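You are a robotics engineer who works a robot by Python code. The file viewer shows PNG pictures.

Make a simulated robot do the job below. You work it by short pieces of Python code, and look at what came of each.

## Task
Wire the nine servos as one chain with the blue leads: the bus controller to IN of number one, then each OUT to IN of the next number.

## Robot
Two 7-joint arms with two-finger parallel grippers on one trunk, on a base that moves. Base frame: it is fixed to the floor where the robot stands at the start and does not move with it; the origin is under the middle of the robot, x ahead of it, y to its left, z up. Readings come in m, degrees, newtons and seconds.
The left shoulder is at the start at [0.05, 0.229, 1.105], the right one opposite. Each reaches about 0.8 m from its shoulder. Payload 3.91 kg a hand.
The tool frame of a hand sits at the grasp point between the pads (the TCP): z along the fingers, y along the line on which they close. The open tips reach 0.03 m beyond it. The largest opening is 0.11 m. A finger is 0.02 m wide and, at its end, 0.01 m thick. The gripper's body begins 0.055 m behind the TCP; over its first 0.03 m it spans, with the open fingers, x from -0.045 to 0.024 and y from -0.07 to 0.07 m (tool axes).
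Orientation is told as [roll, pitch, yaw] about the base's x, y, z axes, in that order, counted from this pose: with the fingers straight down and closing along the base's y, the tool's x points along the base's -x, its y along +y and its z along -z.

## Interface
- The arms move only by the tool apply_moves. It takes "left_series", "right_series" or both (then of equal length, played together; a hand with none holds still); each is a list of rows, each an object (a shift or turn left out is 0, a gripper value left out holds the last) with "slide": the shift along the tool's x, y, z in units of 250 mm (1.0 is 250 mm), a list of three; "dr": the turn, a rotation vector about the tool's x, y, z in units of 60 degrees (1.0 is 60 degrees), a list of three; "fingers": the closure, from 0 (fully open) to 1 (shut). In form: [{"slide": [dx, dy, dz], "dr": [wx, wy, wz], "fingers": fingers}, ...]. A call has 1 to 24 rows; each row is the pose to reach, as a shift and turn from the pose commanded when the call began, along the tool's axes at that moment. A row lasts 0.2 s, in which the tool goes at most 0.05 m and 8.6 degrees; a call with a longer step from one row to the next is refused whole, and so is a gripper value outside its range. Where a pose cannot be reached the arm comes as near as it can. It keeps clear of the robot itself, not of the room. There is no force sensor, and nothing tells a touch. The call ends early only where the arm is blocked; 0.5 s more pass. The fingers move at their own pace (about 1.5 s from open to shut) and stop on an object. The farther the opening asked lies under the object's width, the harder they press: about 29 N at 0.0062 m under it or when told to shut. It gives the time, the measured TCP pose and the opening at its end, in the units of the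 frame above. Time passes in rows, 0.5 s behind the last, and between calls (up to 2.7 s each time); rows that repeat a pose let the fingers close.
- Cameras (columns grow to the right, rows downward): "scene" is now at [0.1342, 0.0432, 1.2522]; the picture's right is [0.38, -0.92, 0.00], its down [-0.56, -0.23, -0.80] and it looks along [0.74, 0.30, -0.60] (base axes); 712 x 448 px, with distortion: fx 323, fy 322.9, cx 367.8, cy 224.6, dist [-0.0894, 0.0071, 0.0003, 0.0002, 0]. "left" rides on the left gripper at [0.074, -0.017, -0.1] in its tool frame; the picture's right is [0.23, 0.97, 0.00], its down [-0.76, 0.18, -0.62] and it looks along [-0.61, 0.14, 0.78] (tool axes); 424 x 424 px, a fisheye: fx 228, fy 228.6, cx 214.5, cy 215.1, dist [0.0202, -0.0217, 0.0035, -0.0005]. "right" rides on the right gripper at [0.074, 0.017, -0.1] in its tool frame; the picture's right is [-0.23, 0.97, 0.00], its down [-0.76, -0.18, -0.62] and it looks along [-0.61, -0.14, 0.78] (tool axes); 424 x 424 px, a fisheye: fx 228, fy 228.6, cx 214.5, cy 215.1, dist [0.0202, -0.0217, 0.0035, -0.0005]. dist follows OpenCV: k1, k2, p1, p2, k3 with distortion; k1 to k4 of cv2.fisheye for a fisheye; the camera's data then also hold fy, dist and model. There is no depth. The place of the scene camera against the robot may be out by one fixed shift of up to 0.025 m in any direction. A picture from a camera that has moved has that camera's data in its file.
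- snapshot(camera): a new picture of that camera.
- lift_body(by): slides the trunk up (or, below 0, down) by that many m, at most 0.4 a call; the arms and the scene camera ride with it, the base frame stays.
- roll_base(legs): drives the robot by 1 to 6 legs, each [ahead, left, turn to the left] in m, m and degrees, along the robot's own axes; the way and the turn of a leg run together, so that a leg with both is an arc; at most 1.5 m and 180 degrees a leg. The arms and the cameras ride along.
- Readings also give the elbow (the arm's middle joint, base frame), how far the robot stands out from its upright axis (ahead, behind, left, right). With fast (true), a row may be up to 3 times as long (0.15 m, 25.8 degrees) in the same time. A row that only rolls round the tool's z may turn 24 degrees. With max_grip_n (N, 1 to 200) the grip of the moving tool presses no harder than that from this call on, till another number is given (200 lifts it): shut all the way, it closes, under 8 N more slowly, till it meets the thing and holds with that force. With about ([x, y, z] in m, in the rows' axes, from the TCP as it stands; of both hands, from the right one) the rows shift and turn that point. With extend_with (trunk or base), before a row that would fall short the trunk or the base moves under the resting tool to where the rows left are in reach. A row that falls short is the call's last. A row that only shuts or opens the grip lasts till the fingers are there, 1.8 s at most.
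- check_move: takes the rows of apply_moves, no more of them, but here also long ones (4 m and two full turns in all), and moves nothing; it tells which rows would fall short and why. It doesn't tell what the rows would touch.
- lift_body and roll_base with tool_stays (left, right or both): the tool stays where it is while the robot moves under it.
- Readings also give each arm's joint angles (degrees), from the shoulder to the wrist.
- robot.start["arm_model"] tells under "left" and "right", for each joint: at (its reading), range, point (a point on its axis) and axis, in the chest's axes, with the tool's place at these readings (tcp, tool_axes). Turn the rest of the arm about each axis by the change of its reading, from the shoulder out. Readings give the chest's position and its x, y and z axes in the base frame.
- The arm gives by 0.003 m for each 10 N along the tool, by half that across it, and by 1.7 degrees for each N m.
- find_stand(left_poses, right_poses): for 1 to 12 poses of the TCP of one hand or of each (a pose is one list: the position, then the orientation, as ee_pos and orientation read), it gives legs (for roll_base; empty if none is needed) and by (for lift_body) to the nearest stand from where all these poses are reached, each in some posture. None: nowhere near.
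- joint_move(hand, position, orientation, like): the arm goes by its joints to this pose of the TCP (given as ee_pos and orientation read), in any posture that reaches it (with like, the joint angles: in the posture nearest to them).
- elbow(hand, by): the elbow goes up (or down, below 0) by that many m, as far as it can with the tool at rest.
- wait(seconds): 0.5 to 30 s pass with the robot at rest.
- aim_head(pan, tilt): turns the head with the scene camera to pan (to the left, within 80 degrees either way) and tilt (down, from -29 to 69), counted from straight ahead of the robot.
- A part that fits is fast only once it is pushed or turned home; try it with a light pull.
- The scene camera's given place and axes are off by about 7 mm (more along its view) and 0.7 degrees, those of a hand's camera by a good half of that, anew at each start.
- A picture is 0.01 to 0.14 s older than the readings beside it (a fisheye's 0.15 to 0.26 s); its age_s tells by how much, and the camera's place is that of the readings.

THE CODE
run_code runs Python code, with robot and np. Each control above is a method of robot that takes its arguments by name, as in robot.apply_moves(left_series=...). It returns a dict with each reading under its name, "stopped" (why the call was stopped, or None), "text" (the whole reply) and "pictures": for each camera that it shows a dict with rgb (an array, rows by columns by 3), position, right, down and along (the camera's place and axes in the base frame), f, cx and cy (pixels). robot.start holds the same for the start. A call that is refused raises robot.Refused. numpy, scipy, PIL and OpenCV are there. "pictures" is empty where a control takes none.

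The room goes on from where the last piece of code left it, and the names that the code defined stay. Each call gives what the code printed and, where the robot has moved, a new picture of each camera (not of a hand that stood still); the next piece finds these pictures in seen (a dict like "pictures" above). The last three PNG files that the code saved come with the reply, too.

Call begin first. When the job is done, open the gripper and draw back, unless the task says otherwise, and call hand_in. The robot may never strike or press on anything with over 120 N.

Request:
begin()

```text
The code runs in /workdir/runs/start0.
time: 0.0
left_ee_pos: [0.2407, 0.2567, 1.1601]
left_orientation: [0.0, -0.1, 0.1]
left_finger_gap: 0.1102
left_joint angles: [6.2, 124.1, 37.8, 126.5, -36.3, 98.2, -129.0]
left_elbow: [0.0471, 0.4814, 1.2881]
right_ee_pos: [0.3516, -0.0157, 1.0866]
right_orientation: [0.1, 0.0, 0.0]
right_finger_gap: 0.1101
right_joint angles: [107.2, 17.8, -76.4, 103.8, -69.0, 103.7, -89.4]
right_elbow: [0.3378, -0.3042, 1.1985]
trunk travel left (down, up): [-0.325, 0.178]
robot x, y, heading: [-0.0046, 0.0008, -0.2]
stands out: [0.408, 0.295, 0.552, 0.363]
chest position: [-0.0, 0.0001, 1.1047]
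chest axes: [[1.0, 0.0, 0.0], [0.0, 1.0, 0.0], [0.0, 0.0, 1.0]]
head pan, tilt: [22.4, 37.0]
at 0 s; pictures: scene, right, left
```

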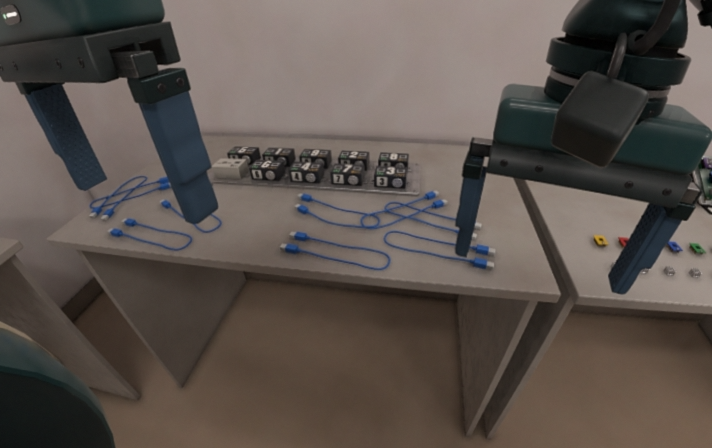

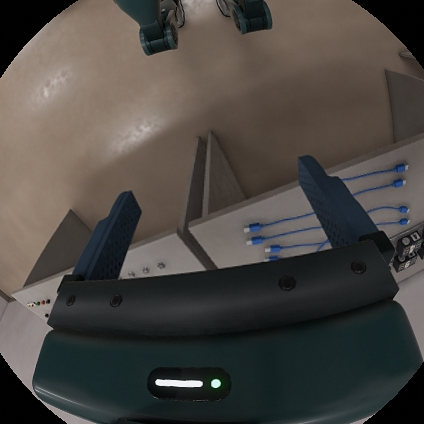

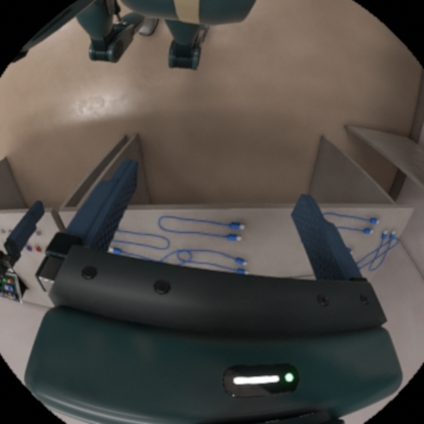

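```python
import numpy as np, cv2, json, time
from PIL import Image
s=robot.start
for k,v in s.items():
    if k!='pictures' and k!='text': print(k, v)
for c,p in s['pictures'].items():
    print(c,{k:(v if k!='rgb' else v.shape) for k,v in p.items()})
im=s['pictures']['scene']['rgb']
Image.fromarray(im[120:300,40:520]).resize((1440,540),Image.LANCZOS).save('a.png')
```

```text
stopped None
time 0.0
left_ee_pos [0.2407, 0.2567, 1.1601]
left_orientation [0.0, -0.1, 0.1]
left_finger_gap 0.1102
left_joint angles [6.2, 124.1, 37.8, 126.5, -36.3, 98.2, -129.0]
left_elbow [0.0471, 0.4814, 1.2881]
right_ee_pos [0.3516, -0.0157, 1.0866]
right_orientation [0.1, 0.0, 0.0]
right_finger_gap 0.1101
right_joint angles [107.2, 17.8, -76.4, 103.8, -69.0, 103.7, -89.4]
right_elbow [0.3378, -0.3042, 1.1985]
trunk travel left (down, up) [-0.325, 0.178]
robot x, y, heading [-0.0046, 0.0008, -0.2]
stands out [0.408, 0.295, 0.552, 0.363]
chest position [-0.0, 0.0001, 1.1047]
chest axes [[1.0, 0.0, 0.0], [0.0, 1.0, 0.0], [0.0, 0.0, 1.0]]
head pan, tilt [22.4, 37.0]
arm_model {'left': {'at': [6.18, 124.06, 37.83, 126.52, -36.26, 98.21, -128.97], 'range': [[-66.0, 170.0], [-23.0, 147.0], [-147.0, 147.0], [2.0, 144.0], [-164.0, 164.0], [-115.0, 115.0], [-172.0, 172.0]], 'point': [[0.05, 0.1646, 0.0], [0.05, 0.229, 0.0], [0.0444, 0.306, 0.0518], [0.0459, 0.479, 0.1844], [0.1134, 0.4143, 0.2141], [0.2405, 0.2574, 0.2433], [0.2406, 0.2575, 0.1883]], 'axis': [[0.0, -1.0, 0.0], [0.9942, 0.0, 0.1077], [0.0603, -0.8285, -0.5568], [0.6802, 0.4423, -0.5845], [-0.6229, 0.7691, -0.143], [0.777, 0.6295, 0.0011], [-0.001, -0.0006, 1.0]], 'slides': [False, False, False, False, False, False, False], 'tcp': [0.2407, 0.2576, 0.0533], 'tool_axes': [[-1.0, -0.0008, -0.001], [-0.0008, 1.0, 0.0006], [0.001, 0.0006,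 -1.0]]}, 'right': {'at': [107.22, 17.77, -76.36, 103.78, -69.0, 103.66, -89.4], 'range': [[-66.0, 170.0], [-23.0, 147.0], [-147.0, 147.0], [2.0, 144.0], [-164.0, 164.0], [-115.0, 115.0], [-172.0, 172.0]], 'point': [[0.05, -0.1646, 0.0], [0.05, -0.229, 0.0], [0.1346, -0.2574, 0.0262], [0.3363, -0.3051, 0.0936], [0.354, -0.2134, 0.1233], [0.3521, -0.0152, 0.1716], [0.3521, -0.0151, 0.1166]], 'axis': [[0.0, -1.0, 0.0], [0.296, 0.0, -0.9552], [0.9096, -0.3052, 0.2818], [-0.3564, -0.2245, 0.907], [-0.0093, 0.9715, 0.2368], [-1.0, -0.0096, -0.0001], [0.0001, 0.0007, -1.0]], 'slides': [False, False, False, False, False, False, False], 'tcp': [0.3522, -0.015, -0.0184], 'tool_axes': [[-1.0, 0.0009, -0.0001], [0.0009, 1.0, 0.0007], [0.0001, 0.0007, -1.0]]}}
scene {'position': array([0.1342, 0.0432, 1.2522]), 'right': array([ 0.3806, -0.9247,  0.    ]), 'down': array([-0.556 , -0.2289, -0.799 ]), 'along': array([ 0.7389,  0.3041, -0.6013]), 'f': 323.0, 'cx': 367.8, 'cy': 224.6, 'fy': 322.9, 'dist': array([-0.0894,  0.0071,  0.0003,  0.0002,  0.    ]), 'model': 'radial', 'age_s': 0.037, 'rgb': (448, 712, 3)}
right {'position': array([0.279 , 0.0032, 1.1871]), 'right': array([0.2272, 0.9738, 0.    ]), 'down': array([ 0.7617, -0.1777,  0.6231]), 'along': array([ 0.6068, -0.1415, -0.7821]), 'f': 228.0, 'cx': 214.5, 'cy': 215.1, 'fy': 228.6, 'dist': array([ 0.0202, -0.0217,  0.0035, -0.0005]), 'model': 'fisheye', 'age_s': 0.174, 'rgb': (424, 424, 3)}
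left {'position': array([0.1662, 0.2412, 1.2592]), 'right': array([-2.280e-01,  9.737e-01,  2.000e-04]), 'down': array([0.761 , 0.1781, 0.6238]), 'along': array([ 0.6073,  0.1424, -0.7816]), 'f': 228.0, 'cx': 214.5, 'cy': 215.1, 'fy': 228.6, 'dist': array([ 0.0202, -0.0217,  0.0035, -0.0005]), 'model': 'fisheye', 'age_s': 0.213, 'rgb': (424, 424, 3)}
at 0 s; pictures: a.png
```

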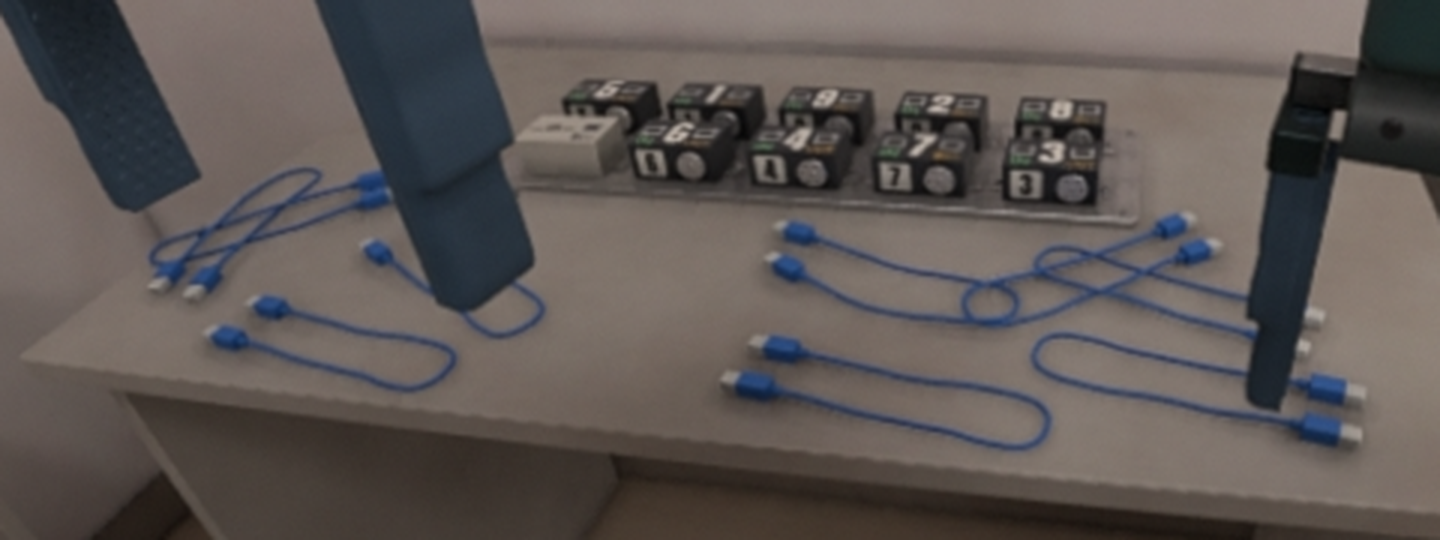

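```python
lib = r'''
import numpy as np, cv2, time, pickle
from PIL import Image, ImageDraw
from scipy.spatial.transform import Rotation as Rot
from scipy.optimize import least_squares
np.set_printoptions(precision=4, suppress=True, linewidth=160)
R0=np.diag([-1.,1.,-1.])
def rpy2R(o): return Rot.from_euler('xyz',o,degrees=True).as_matrix()@R0
def R2rpy(R): return Rot.from_matrix(R@R0).as_euler('xyz',degrees=True)
def unit(v): v=np.asarray(v,float); return v/np.linalg.norm(v)
def camR(p):
    M=np.array([p['right'],p['down'],p['along']],float).T
    u,_,vt=np.linalg.svd(M); return u@vt
def camK(p): return np.array([[p['f'],0,p['cx']],[0,p['fy'],p['cy']],[0,0,1.]])
def projc(p,X):
    X=np.asarray(X,float).reshape(-1,3)
    if p['model']=='fisheye':
        r=np.hypot(X[:,0],X[:,1]); th=np.arctan2(r,X[:,2]); k=p['dist']; t2=th*th
        td=th*(1+t2*(k[0]+t2*(k[1]+t2*(k[2]+t2*k[3])))); s=td/np.maximum(r,1e-12)
        return np.c_[p['f']*X[:,0]*s+p['cx'],p['fy']*X[:,1]*s+p['cy']]
    z=np.maximum(X[:,2],1e-6); x=X[:,0]/z;y=X[:,1]/z;k=p['dist'];r2=x*x+y*y
    c=1+k[0]*r2+k[1]*r2*r2+k[4]*r2**3
    return np.c_[p['f']*(x*c+2*k[2]*x*y+k[3]*(r2+2*x*x))+p['cx'],p['fy']*(y*c+k[2]*(r2+2*y*y)+2*k[3]*x*y)+p['cy']]
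def proj(p,P):
    P=np.asarray(P,float); o=projc(p,(P.reshape(-1,3)-p['position'])@camR(p))
    return o[0] if P.ndim==1 else o
def rayc(p,uv):
    uv=np.asarray(uv,float).reshape(-1,2)
    if p['model']=='fisheye':
        x=(uv[:,0]-p['cx'])/p['f'];y=(uv[:,1]-p['cy'])/p['fy'];td=np.hypot(x,y);th=td.copy();k=p['dist']
        for _ in range(20):
            t2=th*th; th=td/(1+t2*(k[0]+t2*(k[1]+t2*(k[2]+t2*k[3]))))
        s=np.sin(th)/np.maximum(td,1e-12); return np.c_[x*s,y*s,np.cos(th)]
    n=cv2.undistortPointsIter(uv.reshape(-1,1,2),camK(p),np.asarray(p['dist']),None,None,(3,50,1e-9)).reshape(-1,2)
    d=np.c_[n,np.ones(len(n))]; return d/np.linalg.norm(d,axis=1)[:,None]
def ray(p,uv):
    d=rayc(p,uv)@camR(p).T
    return d[0] if np.ndim(uv)==1 else d
def onz(p,uv,z):
    d=ray(p,uv); o=np.asarray(p['position'])
    return o+d*((z-o[2])/d[...,2])[...,None]
def tri(obs):
    A=np.zeros((3,3));b=np.zeros(3)
    for p,uv in obs:
        d=ray(p,uv);M=np.eye(3)-np.outer(d,d);A+=M;b+=M@p['position']
    X=np.linalg.solve(A,b)
    return X,[np.round(proj(p,X)-uv,1) for p,uv in obs]
def crop(p,x0,y0,x1,y1,s,name=None,gain=1.0,grid=0):
    im=p['rgb'] if isinstance(p,dict) else p
    a=np.clip(im[y0:y1,x0:x1].astype(float)*gain,0,255).astype(np.uint8)
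    I=Image.fromarray(a).resize((int((x1-x0)*s),int((y1-y0)*s)),Image.BICUBIC)
    if grid:
        d=ImageDraw.Draw(I)
        for x in range((x0+grid-1)//grid*grid,x1,grid):
            X=(x-x0+.5)*s; d.line([(X,0),(X,8)],fill='yellow'); d.text((X+2,8),str(x),fill='yellow')
        for y in range((y0+grid-1)//grid*grid,y1,grid):
            Y=(y-y0+.5)*s; d.line([(0,Y),(8,Y)],fill='yellow'); d.text((10,Y-5),str(y),fill='yellow')
    if name: I.save(name)
    return I
'''
open('lib.py','w').write(lib); exec(lib)
P=robot.start['pictures']
crop(P['left'],100,190,420,290,4,'a.png',1.3,20)
crop(P['right'],220,140,424,290,6,'b.png',1.3,20)
crop(P['scene'],260,170,520,290,5,'c.png',1.3,20)
```

```text
at 0 s; pictures: a.png, b.png, c.png
```

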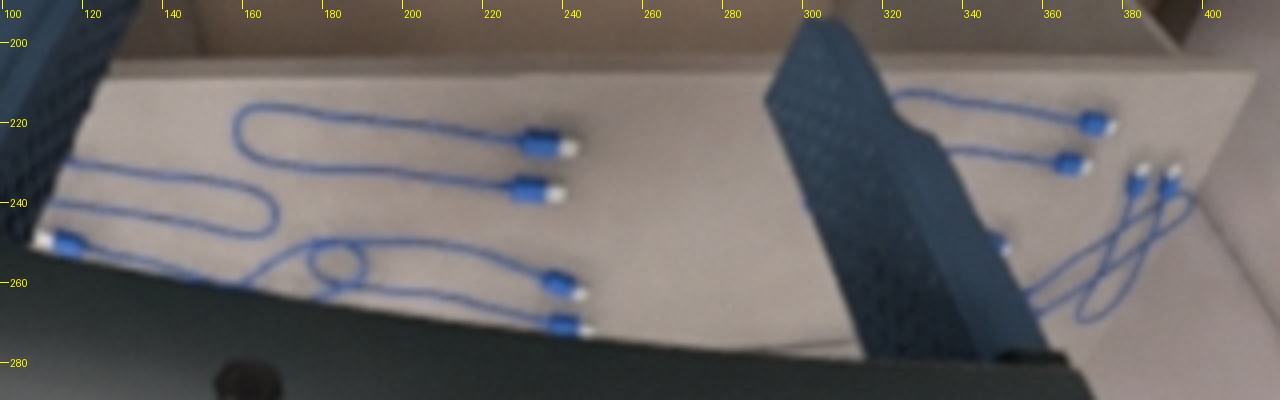

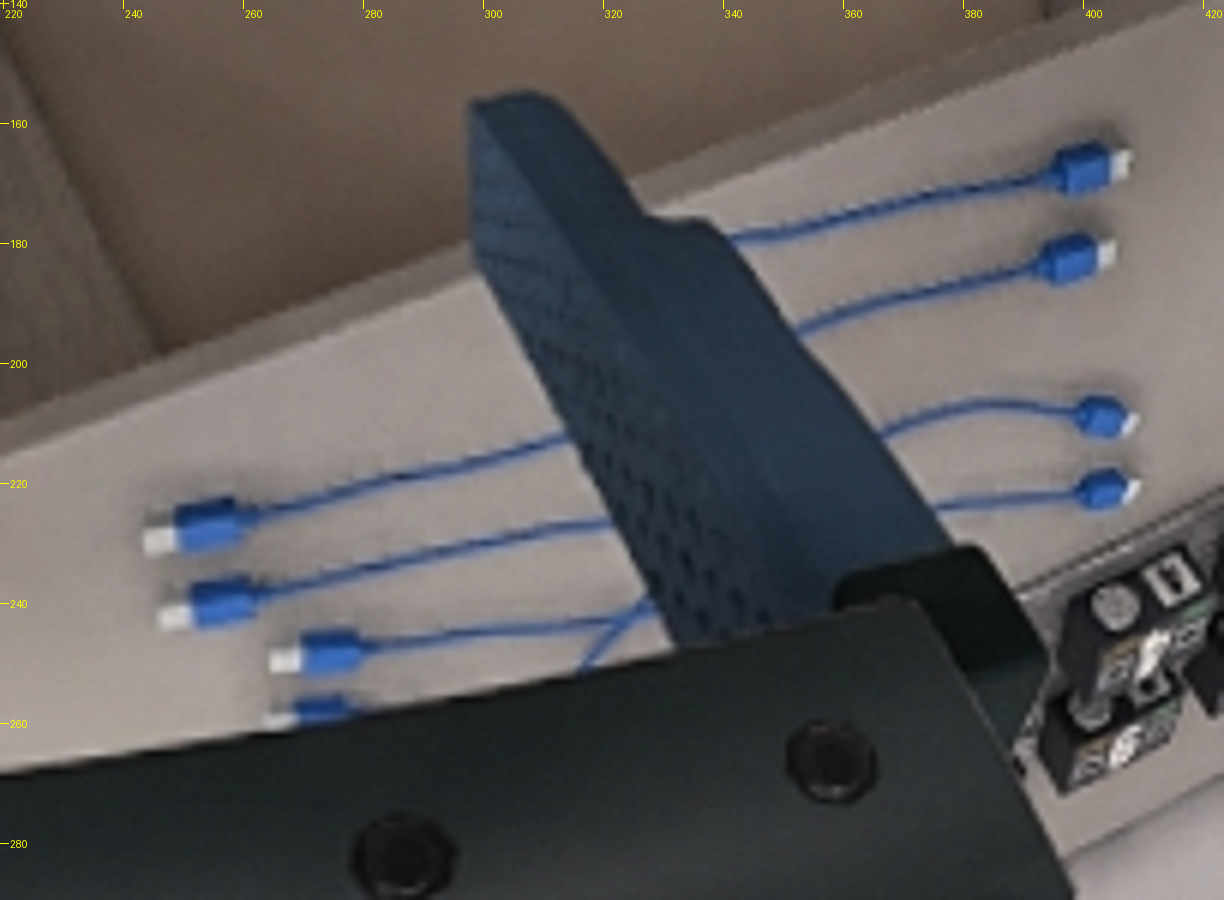

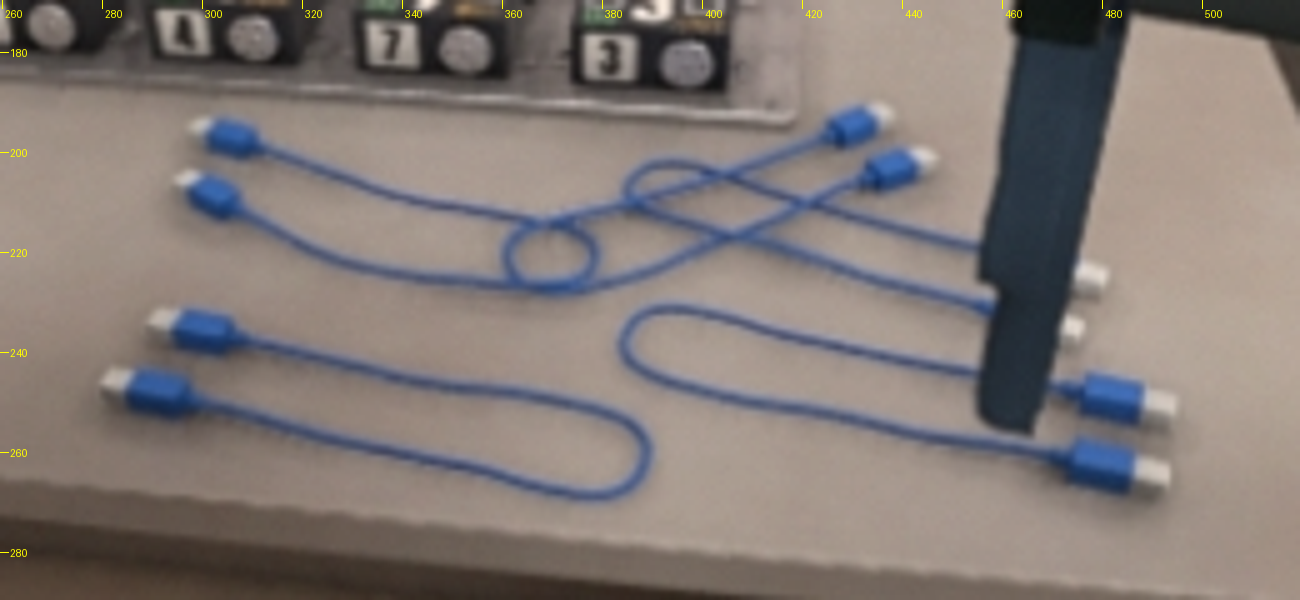

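```python
S,L,Rr=P['scene'],P['left'],P['right']
print(tri([(S,(291,247.5)),(L,(234.5,225)),(Rr,(399.5,167))]))
print(tri([(S,(299.5,235.5)),(L,(231.5,236.5)),(Rr,(397.5,182.5))]))
print(tri([(S,(479.5,262.5)),(Rr,(253.5,227))]))
z=0.76
for n,uv in dict(cornerFL=(48,238),cornerFR=(559,294),backR=(512,152),backL=(160,133),plateFR=(418,193),plateFL=(212,182)).items(): print(n,onz(S,uv,z))
for n,uv in dict(s3=(391,170),s7=(348,168),s4=(306,166),s6=(267,164),ctl=(230,162),s8=(394,156),s5=(243,150)).items(): print(n,onz(S,uv,z+0.04))
```

```text
(array([0.5346, 0.3802, 0.812 ]), [array([-0.3,  2.3]), array([-0.4,  0.2]), array([1. , 1.6])])
(array([0.5768, 0.3847, 0.8117]), [array([0.2, 1.9]), array([-0.1,  0.2]), array([0.9, 1.1])])
(array([0.5659, 0.0143, 0.8767]), [array([2. , 1.7]), array([2.2, 0.7])])
cornerFL [0.3624 1.0534 0.76  ]
cornerFR [ 0.6702 -0.1557  0.76  ]
backR [ 1.3616 -0.0342  0.76  ]
backL [1.0114 1.3934 0.76  ]
plateFR [0.937  0.2149 0.76  ]
plateFL [0.7588 0.8331 0.76  ]
s3 [0.9698 0.3115 0.8   ]
s7 [0.9323 0.437  0.8   ]
s4 [0.8961 0.5636 0.8   ]
s6 [0.8629 0.6869 0.8   ]
ctl [0.8314 0.8108 0.8   ]
s8 [1.0671 0.3347 0.8   ]
s5 [0.9223 0.8337 0.8   ]
at 0 s; pictures: none, as the robot has not moved
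```

```python
ims=[]
looks={}
for pan,tilt in [(70,45),(20,65),(-40,45)]:
    r=robot.aim_head(pan=pan,tilt=tilt)
    p=robot.snapshot(camera='scene')['pictures']['scene']
    looks[(pan,tilt)]=p
    ims.append(p['rgb'])
print(r['text'])
for i,a in enumerate(ims): Image.fromarray(a).save(f'{"abc"[i]}.png')
r=robot.aim_head(pan=22,tilt=37)
```

```text
time: 4.8
left_ee_pos: [0.2407, 0.2567, 1.1601]
left_orientation: [0.0, -0.1, 0.2]
left_finger_gap: 0.1102
left_joint angles: [6.2, 124.1, 37.8, 126.5, -36.3, 98.2, -129.0]
left_elbow: [0.0471, 0.4814, 1.2881]
right_ee_pos: [0.3516, -0.0157, 1.0866]
right_orientation: [0.1, 0.0, 0.0]
right_finger_gap: 0.1101
right_joint angles: [107.2, 17.8, -76.4, 103.8, -69.0, 103.7, -89.4]
right_elbow: [0.3378, -0.3042, 1.1985]
trunk travel left (down, up): [-0.325, 0.178]
robot x, y, heading: [-0.0046, 0.0008, -0.2]
stands out: [0.408, 0.295, 0.552, 0.363]
chest position: [-0.0, 0.0001, 1.1047]
chest axes: [[1.0, 0.0, 0.0], [0.0, 1.0, 0.0], [0.0, 0.0, 1.0]]
head pan, tilt: [-39.9, 45.0]
at 7 s; pictures: scene, a.png, b.png, c.png
```

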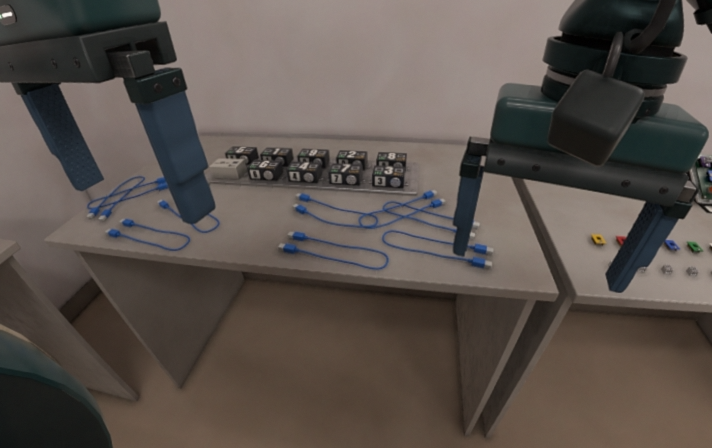

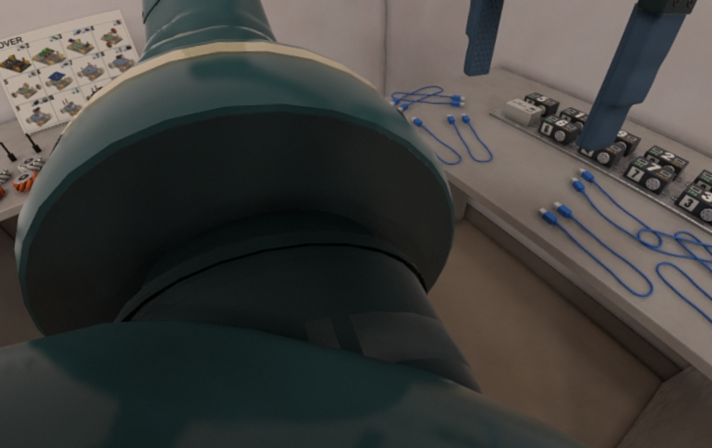

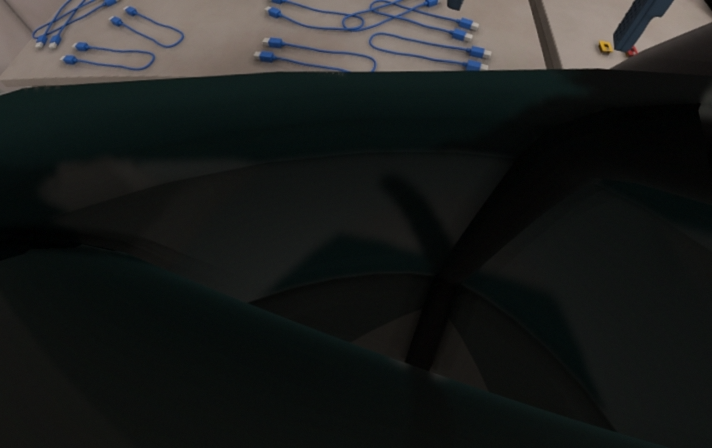

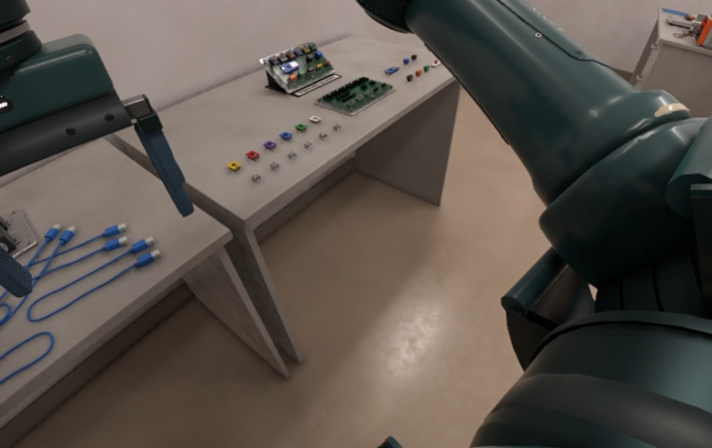

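```python
z=0.805
for n,uv in dict(cornerFL=(48,238),cornerFR=(559,294),backR=(512,152),backL=(160,133),plateFR=(418,193),plateFL=(212,182),lefttab=(20,241),lefttab2=(0,256)).items(): print(n,onz(S,uv,z))
for n,uv in dict(s3=(391,170),s7=(348,168),s4=(306,166),s6=(267,164),ctl=(230,162),s8=(394,156),s5=(243,150)).items(): print(n,onz(S,uv,z+0.04))
for n,uv in dict(legL=(181,386),legR=(468,433),legL2=(137,400)).items(): print(n,onz(S,uv,0))
for uv in [(95,215),(112,209),(164,185),(113,232),(129,222),(165,203)]: print(onz(S,uv,0.812))
print(onz(L,(413,207),z),onz(L,(130,209),z),onz(L,(345,126),0))
q=looks[(70,45)]
for uv in [(0,222),(28,135),(0,125)]: print(onz(q,uv,z))
for uv in [(100,60),(185,68),(125,20)]: print('wheel',onz(L,uv,0.05))
for uv in [(160,52),(255,30)]: print('wheel',onz(Rr,uv,0.05))
print(robot.check_move(right_series=[{'slide':[0,0,0.1]}])['text'])
```

```text
cornerFL [0.3415 0.9611 0.805 ]
cornerFR [ 0.6212 -0.1375  0.805 ]
backR [ 1.2494 -0.0271  0.805 ]
backL [0.9312 1.27   0.805 ]
plateFR [0.8636 0.1992 0.805 ]
plateFL [0.7017 0.7609 0.805 ]
lefttab [0.3016 1.0252 0.805 ]
lefttab2 [0.2479 1.0119 0.805 ]
s3 [0.8866 0.2848 0.845 ]
s7 [0.8529 0.3978 0.845 ]
s4 [0.8203 0.5118 0.845 ]
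s6 [0.7904 0.6229 0.845 ]
ctl [0.762  0.7344 0.845 ]
s8 [0.9743 0.3057 0.845 ]
s5 [0.8438 0.7551 0.845 ]
legL [0.3931 0.9596 0.    ]
legR [ 0.6669 -0.1235  0.    ]
legL2 [0.2699 1.0786 0.    ]
[0.4488 0.9233 0.812 ]
[0.4853 0.9044 0.812 ]
[0.628  0.8725 0.812 ]
[0.4222 0.8054 0.812 ]
[0.4651 0.8041 0.812 ]
[0.5612 0.7881 0.812 ]
[0.3353 0.9587 0.805 ] [0.5496 0.1048 0.805 ] [0.283  1.0912 0.    ]
[-0.5462  0.7898  0.805 ]
[-0.6547  1.245   0.805 ]
[-0.8172  1.3997  0.805 ]
wheel [ 0.2346 -0.3574  0.05  ]
wheel [0.2347 0.1076 0.05  ]
wheel [ 0.0081 -0.2501  0.05  ]
wheel [ 0.1669 -0.2295  0.05  ]
wheel [0.1638 0.2181 0.05  ]
every row is in reach
at 7 s; pictures: scene
```

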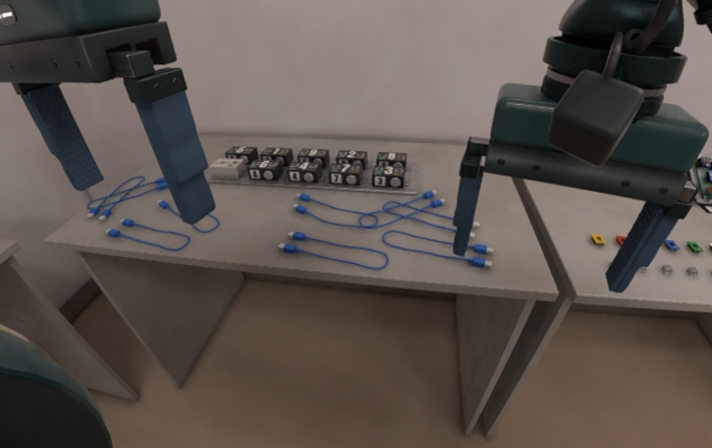

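```python
r=robot.roll_base(legs=[[0,0,14.5],[0,0.278,0],[0.272,0,0]])
print(r['text'])
r=robot.aim_head(pan=0,tilt=40)
```

```text
time: 12.2
left_ee_pos: [0.3629, 0.6463, 1.158]
left_orientation: [0.0, 0.0, 14.6]
left_finger_gap: 0.1102
left_joint angles: [6.2, 124.1, 37.8, 126.5, -36.3, 98.2, -129.0]
left_elbow: [0.1167, 0.8129, 1.2887]
right_ee_pos: [0.539, 0.4109, 1.0854]
right_orientation: [0.1, 0.1, 14.5]
right_finger_gap: 0.1101
right_joint angles: [107.2, 17.8, -76.4, 103.8, -69.0, 103.7, -89.4]
right_elbow: [0.596, 0.128, 1.2017]
trunk travel left (down, up): [-0.325, 0.178]
robot x, y, heading: [0.1933, 0.3362, 14.7]
stands out: [0.408, 0.295, 0.552, 0.363]
chest position: [0.1945, 0.3371, 1.1044]
chest axes: [[0.9681, 0.2504, -0.0004], [-0.2504, 0.9681, 0.0], [0.0004, 0.0001, 1.0]]
head pan, tilt: [22.0, 37.0]
at 13 s; pictures: scene, right, left
```

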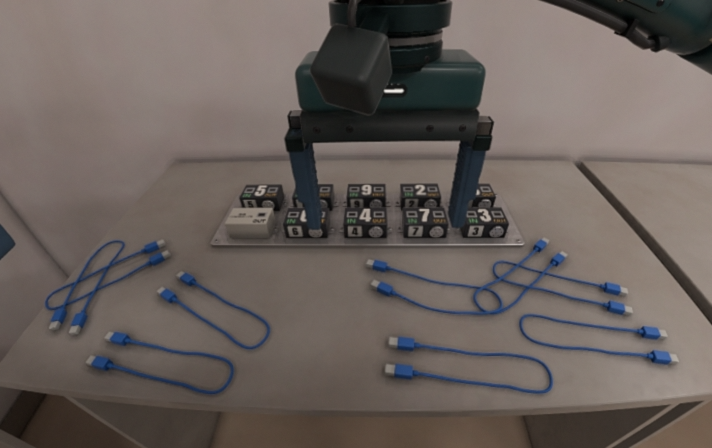

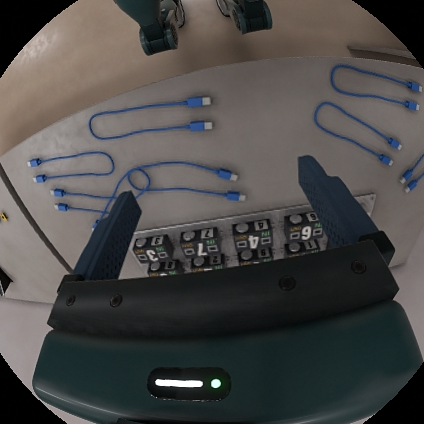

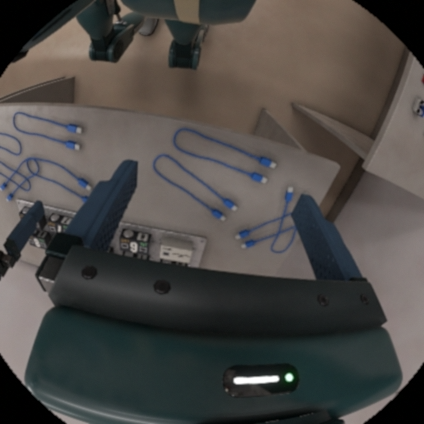

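```python
lib2 = r'''
TO=np.array([0.481,0.412,0.]); TYAW=14.3; TR=Rot.from_euler('z',TYAW,degrees=True).as_matrix()
def b2t(P): return (np.asarray(P,float)-TO)@TR
def t2b(P): return np.asarray(P,float)@TR.T+TO
def picT(p,st=None):
    q=dict(p); q['position']=b2t(p['position'])
    for k in ('right','down','along'): q[k]=np.asarray(p[k],float)@TR
    return q
ST={}
def upd(r):
    for h in ('left','right'):
        if h+'_ee_pos' in r:
            ST[h]=dict(p=b2t(r[h+'_ee_pos']),R=TR.T@rpy2R(r[h+'_orientation']),gap=r[h+'_finger_gap'],q=np.array(r[h+'_joint angles']),elbow=b2t(r[h+'_elbow']))
    if 'chest position' in r:
        ST['chest']=b2t(r['chest position']); ST['chestR']=TR.T@np.array(r['chest axes']).T
    ST['last']=r
    if r.get('stopped'): print('STOPPED:',r['stopped'])
    return r
def show(h=None):
    for k in ([h] if h else ['left','right']):
        s=ST[k]; print(k,'p',s['p'],'rpy',np.round(R2rpy(s['R']),1),'gap',s['gap'],'q',s['q'],'elb',np.round(s['elbow'],2))
def snap(c):
    r=robot.snapshot(camera=c); p=picT(r['pictures'][c]); p['cam']=c
    if c!='scene': p['tp']=ST[c]['p'].copy(); p['tR']=ST[c]['R'].copy()
    return p
def mkrows(p0,Ra,way,step=0.045,astep=8.0,nmin=1):
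    """list of (p,R) absolute poses"""
    out=[];p,R=p0,Ra
    for (p1,R1) in way:
        p1=np.asarray(p1,float); rv=Rot.from_matrix(R.T@R1).as_rotvec()
        n=int(max(nmin,np.ceil(np.linalg.norm(p1-p)/step),np.ceil(np.degrees(np.linalg.norm(rv))/astep)))
        for i in range(1,n+1): out.append((p+(p1-p)*i/n,R@Rot.from_rotvec(rv*i/n).as_matrix()))
        p,R=p1,R1
    return out
def rel(p0,Ra,p,R,f=None):
    d={'slide':[float(x) for x in Ra.T@(p-p0)/0.25],'dr':[float(x) for x in np.degrees(Rot.from_matrix(Ra.T@R).as_rotvec())/60]}
    if f is not None: d['fingers']=float(f)
    return d
def g2f(gap): return float(np.clip(1-gap/0.11,0,1))
CMD={}
def cmd(h):
    if h in CMD: return CMD[h]
    return ST[h]['p'].copy(),ST[h]['R'].copy()
def path(h,way,gap=None,step=0.045,astep=8.0,meas=True,**kw):
    if meas: CMD.pop(h,None)
    p0,Ra=cmd(h)
    rows=mkrows(p0,Ra,way,step,astep)
    while rows:
        part,rows=rows[:24],rows[24:]
        r=upd(robot.apply_moves(**{h+'_series':[rel(p0,Ra,p,R,None if gap is None else g2f(gap)) for p,R in part]},**kw))
        p0,Ra=part[-1]; CMD[h]=(p0,Ra)
        if r.get('stopped'): CMD.pop(h,None); return r
    return r
def err(h,p,R):
    return np.asarray(p)-ST[h]['p'], np.degrees(Rot.from_matrix(R@ST[h]['R'].T).as_rotvec())
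def goto(h,p,R=None,gap=None,fix=False,**kw):
    if R is None: R=cmd(h)[1]
    if np.ndim(R)==1: R=rpy2R(R)
    r=path(h,[(p,R)],gap,**kw)
    e,a=err(h,p,R)
    if np.linalg.norm(e)>0.003 or np.linalg.norm(a)>1.5: print('  off by',e,a)
    return r
def grip(h,gap,**kw):
    return upd(robot.apply_moves(**{h+'_series':[{'fingers':g2f(gap)}]},**kw))
def check(h,way):
    p0,Ra=ST[h]['p'],ST[h]['R']
    return robot.check_move(**{h+'_series':[rel(p0,Ra,np.asarray(p,float),rpy2R(R) if np.ndim(R)==1 else R) for p,R in way]})['text']
def jmove(h,p,R,like=None):
    if np.ndim(R)==1: R=rpy2R(R)
    kw={} if like is None else {'like':[float(x) for x in like]}
    CMD.pop(h,None)
    return upd(robot.joint_move(hand=h,position=[float(x) for x in t2b(p)],orientation=[float(x) for x in R2rpy(TR@R)],**kw))
AM=robot.start['arm_model']
def fkc(h,q,full=False):
    m=AM[h]; R=np.eye(3); t=np.zeros(3); pts=[];axs=[]
    for i in range(7):
        a=unit(m['axis'][i]); c=np.array(m['point'][i]); pts.append(R@c+t); axs.append(R@a)
        Ri=cv2.Rodrigues(a*np.radians(q[i]-m['at'][i]))[0]
        t=R@(c-Ri@c)+t; R=R@Ri
    p=R@np.array(m['tcp'])+t; Rt=R@np.array(m['tool_axes']).T
    return (p,Rt,np.array(pts),np.array(axs)) if full else (p,Rt)
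def fk(h,q):
    p,R,pts,axs=fkc(h,q,True); C=ST['chestR']; c=ST['chest']
    return C@p+c,C@R,pts@C.T+c
def ortho(imgp,x0,x1,y0,y1,z,res):
    xs=np.arange(x1,x0,-res); ys=np.arange(y1,y0,-res)
    X,Y=np.meshgrid(xs,ys,indexing='ij'); Pw=np.c_[X.ravel(),Y.ravel(),np.full(X.size,z)]
    uv=proj(imgp,Pw).astype(np.float32)
    return cv2.remap(imgp['rgb'],uv[:,0].reshape(X.shape),uv[:,1].reshape(X.shape),cv2.INTER_CUBIC)
def orthoI(imgp,x0,x1,y0,y1,z,res,tick=0.05,gain=1.3,name=None):
    a=np.clip(ortho(imgp,x0,x1,y0,y1,z,res).astype(float)*gain,0,255).astype(np.uint8); I=Image.fromarray(a); d=ImageDraw.Draw(I)
    for x in np.arange(np.ceil(x0/tick)*tick,x1,tick):
        Y=(x1-x)/res; d.line([(0,Y),(8,Y)],fill='yellow'); d.text((10,Y-5),f'{x:.3f}',fill='yellow')
    for y in np.arange(np.ceil(y0/tick)*tick,y1,tick):
        X=(y1-y)/res; d.line([(X,0),(X,8)],fill='yellow'); d.text((X-12,9),f'{y:.3f}',fill='yellow')
    if name: I.save(name)
    return I
def hcat(ims,name=None):
    W=sum(i.width for i in ims);H=max(i.height for i in ims);O=Image.new('RGB',(W,H));x=0
    for i in ims: O.paste(i,(x,0));x+=i.width
    if name: O.save(name)
    return O
def vcat(ims,name=None):
    W=max(i.width for i in ims);H=sum(i.height for i in ims);O=Image.new('RGB',(W,H));y=0
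    for i in ims: O.paste(i,(0,y));y+=i.height
    if name: O.save(name)
    return O
'''
open('lib2.py','w').write(lib2); exec(lib2)
upd(robot.wait(seconds=0.5)); show()
print(fk('right',ST['right']['q'])[:2])
V={}
V['s0']=snap('scene'); V['r0']=snap('right'); V['l0']=snap('left')
orthoI(V['s0'],-0.03,0.55,-0.62,0.62,0.808,0.0008,name='a.png')
print(check('right',[([0.25,-0.10,1.0],[0,-30,0])]))
```

```text
left p [-0.0563  0.2562  1.1581] rpy [ 0.  -0.1  0.3] gap 0.1102 q [   6.2  124.1   37.8  126.5  -36.3   98.2 -129. ] elb [-0.25  0.48  1.29]
right p [ 0.0563 -0.0154  1.0855] rpy [0.1 0.1 0.2] gap 0.1101 q [107.2  17.8 -76.4 103.8 -69.  103.7 -89.4] elb [ 0.04 -0.3   1.2 ]
(array([ 0.0564, -0.0159,  1.0857]), array([[-1.    , -0.0022, -0.0004],
       [-0.0022,  1.    , -0.0006],
       [ 0.0004, -0.0006, -1.    ]]))
every row is in reach
at 14 s; pictures: scene, a.png
```

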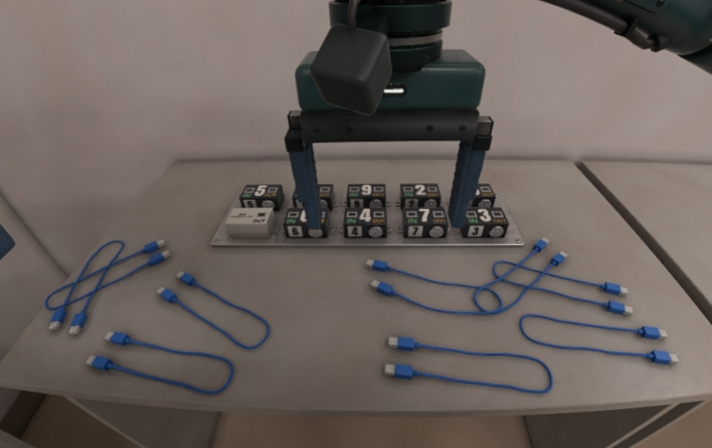

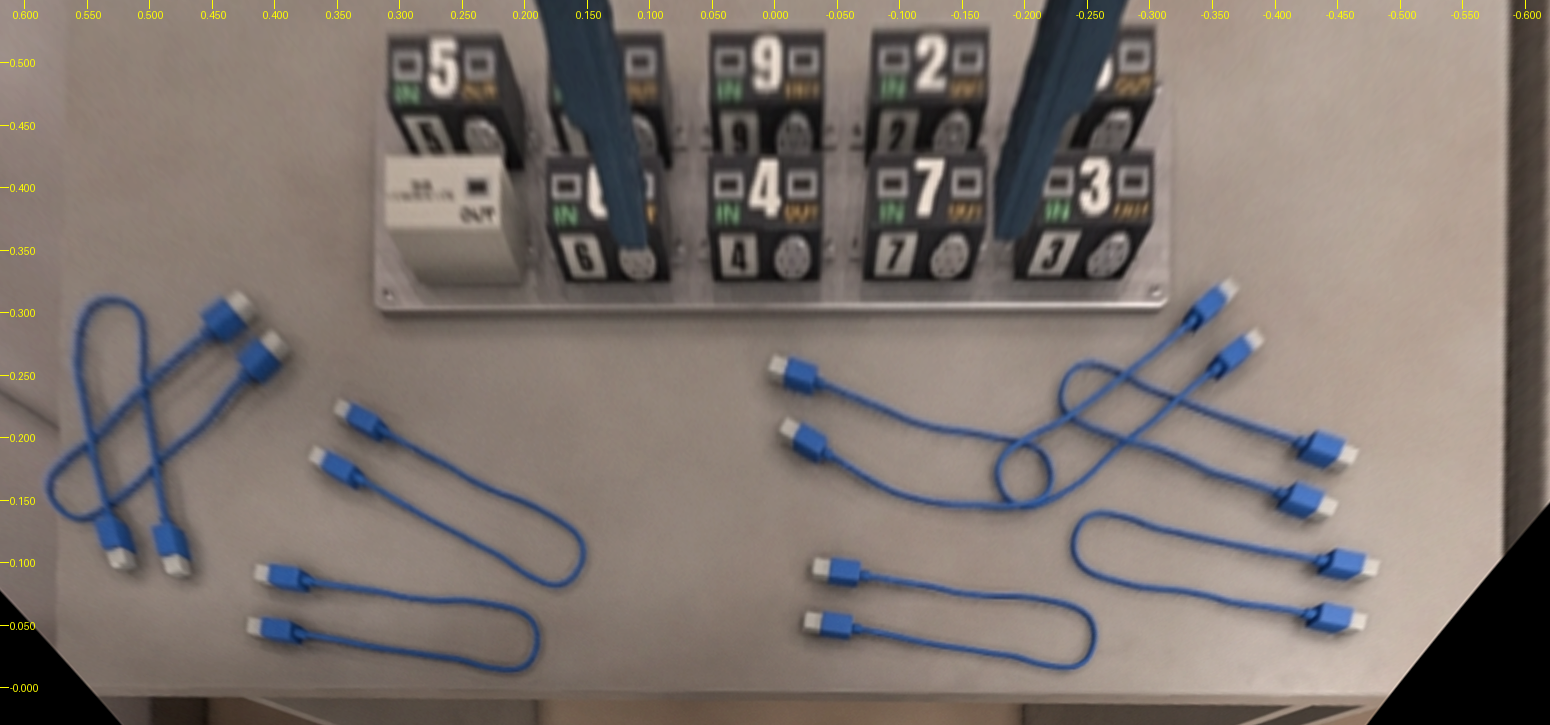

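```python
goto('right',[0.36,-0.05,1.0],[0,0,0])
show('right')
V['r1']=snap('right')
goto('right',[0.40,-0.05,0.93],[0,0,0])
show('right')
V['r2']=snap('right')
crop(V['r2'],0,0,424,300,3,'a.png',1.2,20)
```

```text
off by [ 0.0282 -0.0005 -0.0082] [-0.1    -0.0002 -0.2   ]
right p [ 0.3318 -0.0495  1.0082] rpy [0.1 0.  0.2] gap 0.1101 q [  99.1  -12.1  -90.3   10.2  -86.2   98.3 -157.5] elb [ 0.05 -0.15  1.15]
  off by [ 0.0693 -0.0017 -0.0758] [-0.0998 -0.1002 -0.1999]
right p [ 0.3307 -0.0483  1.0058] rpy [0.1 0.1 0.2] gap 0.1101 q [  98.9  -12.1  -90.4   10.3  -86.2   98.2 -157.4] elb [ 0.05 -0.14  1.15]
at 17 s; pictures: scene, right, a.png
```

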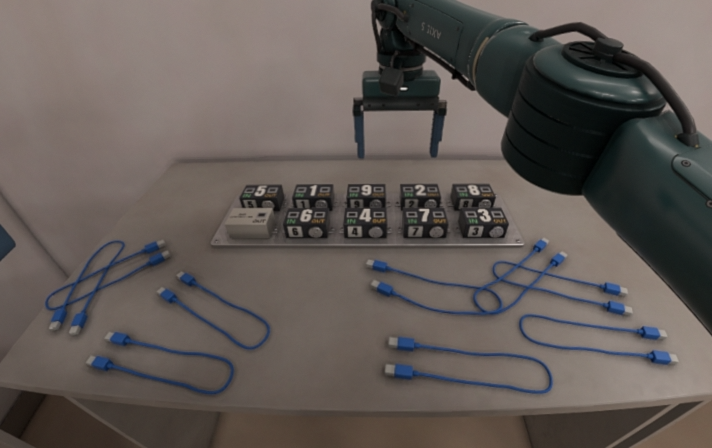

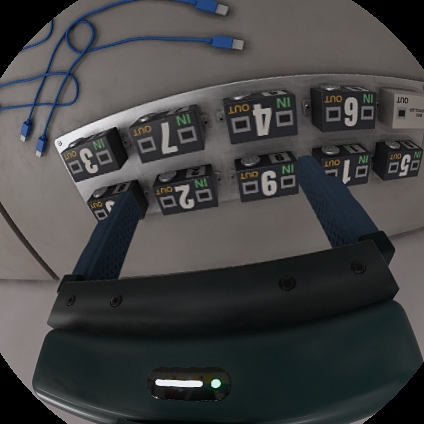

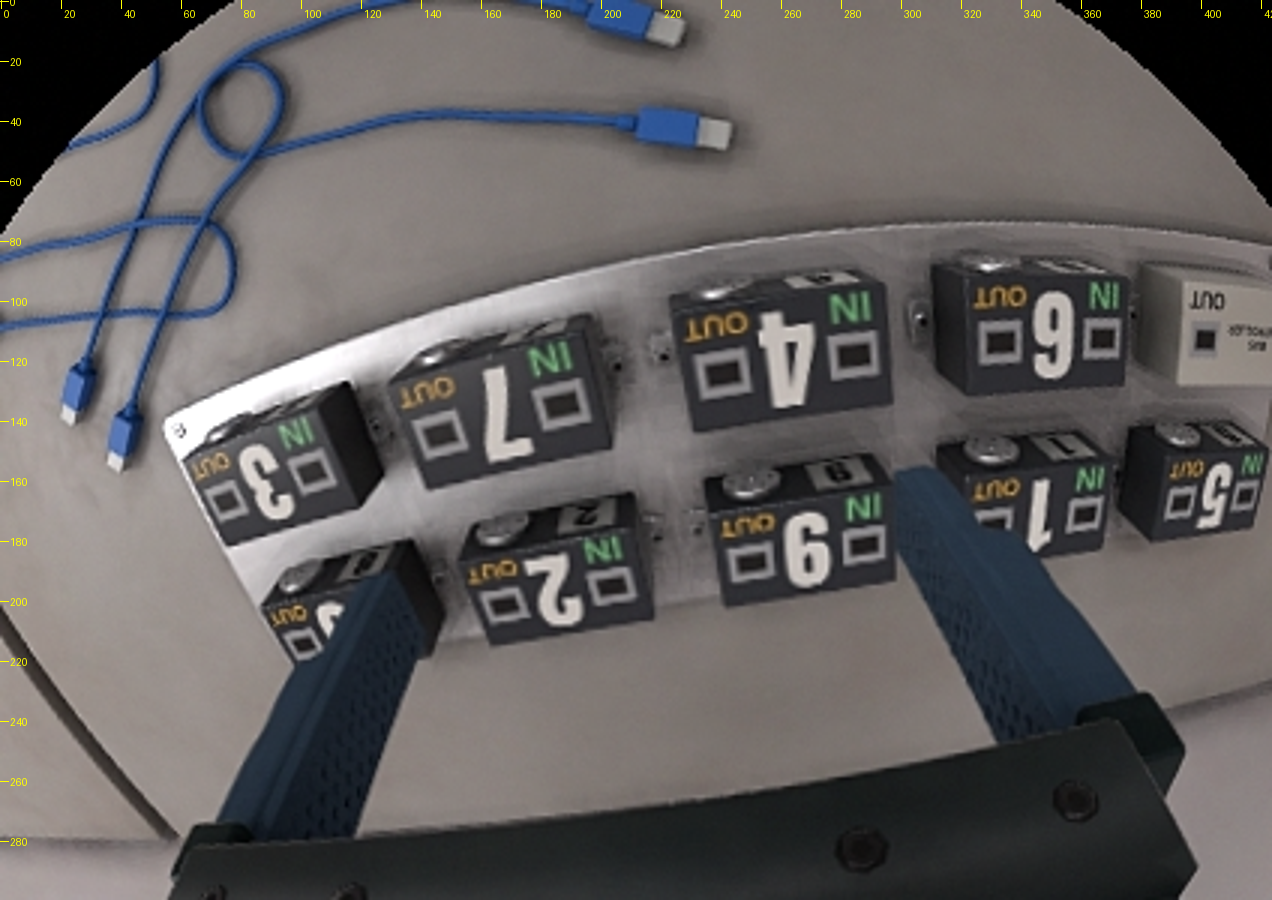

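```python
goto('right',[0.12,-0.30,1.0],[0,0,0])
show('right')
print(check('right',[([0.05,-0.33,1.0],[0,20,60])]))
goto('right',[0.05,-0.33,1.0],[0,0,70])
show('right')
V['r3']=snap('right')
print(ST['last']['text'])
```

```text
off by [-0.0026 -0.0017 -0.0008] [-0.0005  0.3    -0.2   ]
right p [ 0.1226 -0.2983  1.0008] rpy [ 0.  -0.3  0.2] gap 0.1101 q [ 100.1   64.5  -86.6  110.3  -81.7   99.9 -133.2] elb [-0.1  -0.5   1.14]
right hand would fall short: row 1 (row 1: joint 6, 7 at its end (1 is at the shoulder); short by 0.019 m and 15.0 degrees; another posture of the arm reaches the last pose; with extend_with the robot looks for a place from which the rows are in reach)
  off by [-0.0274 -0.0133  0.0003] [ 0.0576  0.0831 29.5   ]
right p [ 0.0774 -0.3167  0.9997] rpy [-0.1  0.  40.5] gap 0.1101 q [  93.4   72.2  -76.8  118.7  -81.1  103.9 -172.6] elb [-0.13 -0.52  1.11]
time: 21.0
left_ee_pos: [0.3632, 0.6464, 1.1583]
left_orientation: [0.0, -0.1, 14.6]
left_finger_gap: 0.1102
left_joint angles: [6.2, 124.2, 38.0, 126.2, -36.1, 98.5, -129.1]
left_elbow: [0.1166, 0.8101, 1.2835]
right_ee_pos: [0.6342, 0.1242, 0.9997]
right_orientation: [-0.1, 0.0, 54.8]
right_finger_gap: 0.1101
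right_joint angles: [93.4, 72.2, -76.8, 118.7, -81.1, 103.9, -172.6]
right_elbow: [0.4821, -0.1241, 1.1139]
right hand out of reach, approached as far as the arm can: row 6 (row 6: joint 7 at its end (1 is at the shoulder); short by 0.006 m and 6.0 degrees)
right joints allow a turn about the tool's z of: [340.0, 0.0]
trunk travel left (down, up): [-0.325, 0.178]
robot x, y, heading: [0.194, 0.3345, 14.4]
stands out: [0.427, 0.295, 0.551, 0.583]
chest position: [0.1935, 0.3375, 1.1033]
chest axes: [[0.9681, 0.2504, 0.0001], [-0.2504, 0.9681, -0.0001], [-0.0001, 0.0, 1.0]]
head pan, tilt: [0.1, 40.0]
at 21 s; pictures: scene, right
```

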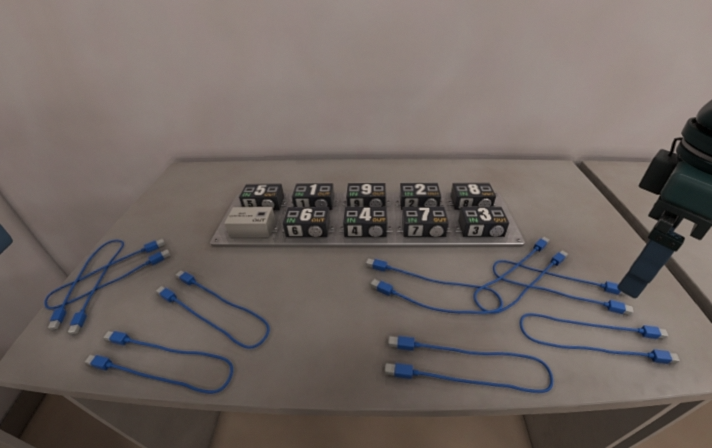

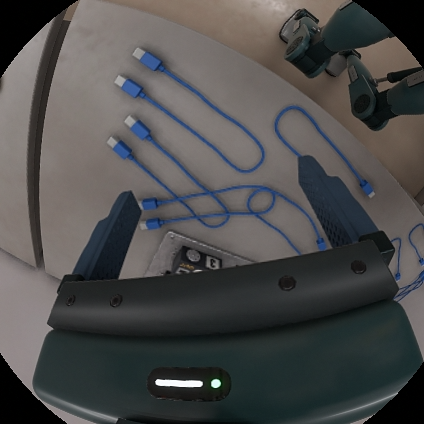

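```python
p=[0.05,-0.40,0.98]
path('right',[(p,rpy2R([0,0,-40])),(p,rpy2R([0,0,-140])),(p,rpy2R([0,0,-230]))])
show('right')
V['r3']=snap('right')
print(check('right',[(p,rpy2R([0,-30,-230]))]))
goto('right',p,[0,-30,-230])
show('right')
V['r4']=snap('right')
hcat([crop(V['r3'],0,0,424,424,2,gain=1.4,grid=40),crop(V['r4'],0,0,424,424,2,gain=1.4,grid=40)],'a.png')
```

```text
right p [ 0.0495 -0.4008  0.9797] rpy [ -0.2   0.2 129.8] gap 0.1101 q [ 80.8  87.4 -67.4 118.6 -84.  101.7  82. ] elb [-0.21 -0.54  1.1 ]
every row is in reach
right p [ 0.0513 -0.3995  0.98  ] rpy [  0.  -30.2 130.3] gap 0.1101 q [ 77.4  81.  -68.4  97.  -61.7 110.4  73. ] elb [-0.18 -0.53  1.1 ]
at 30 s; pictures: scene, right, a.png
```

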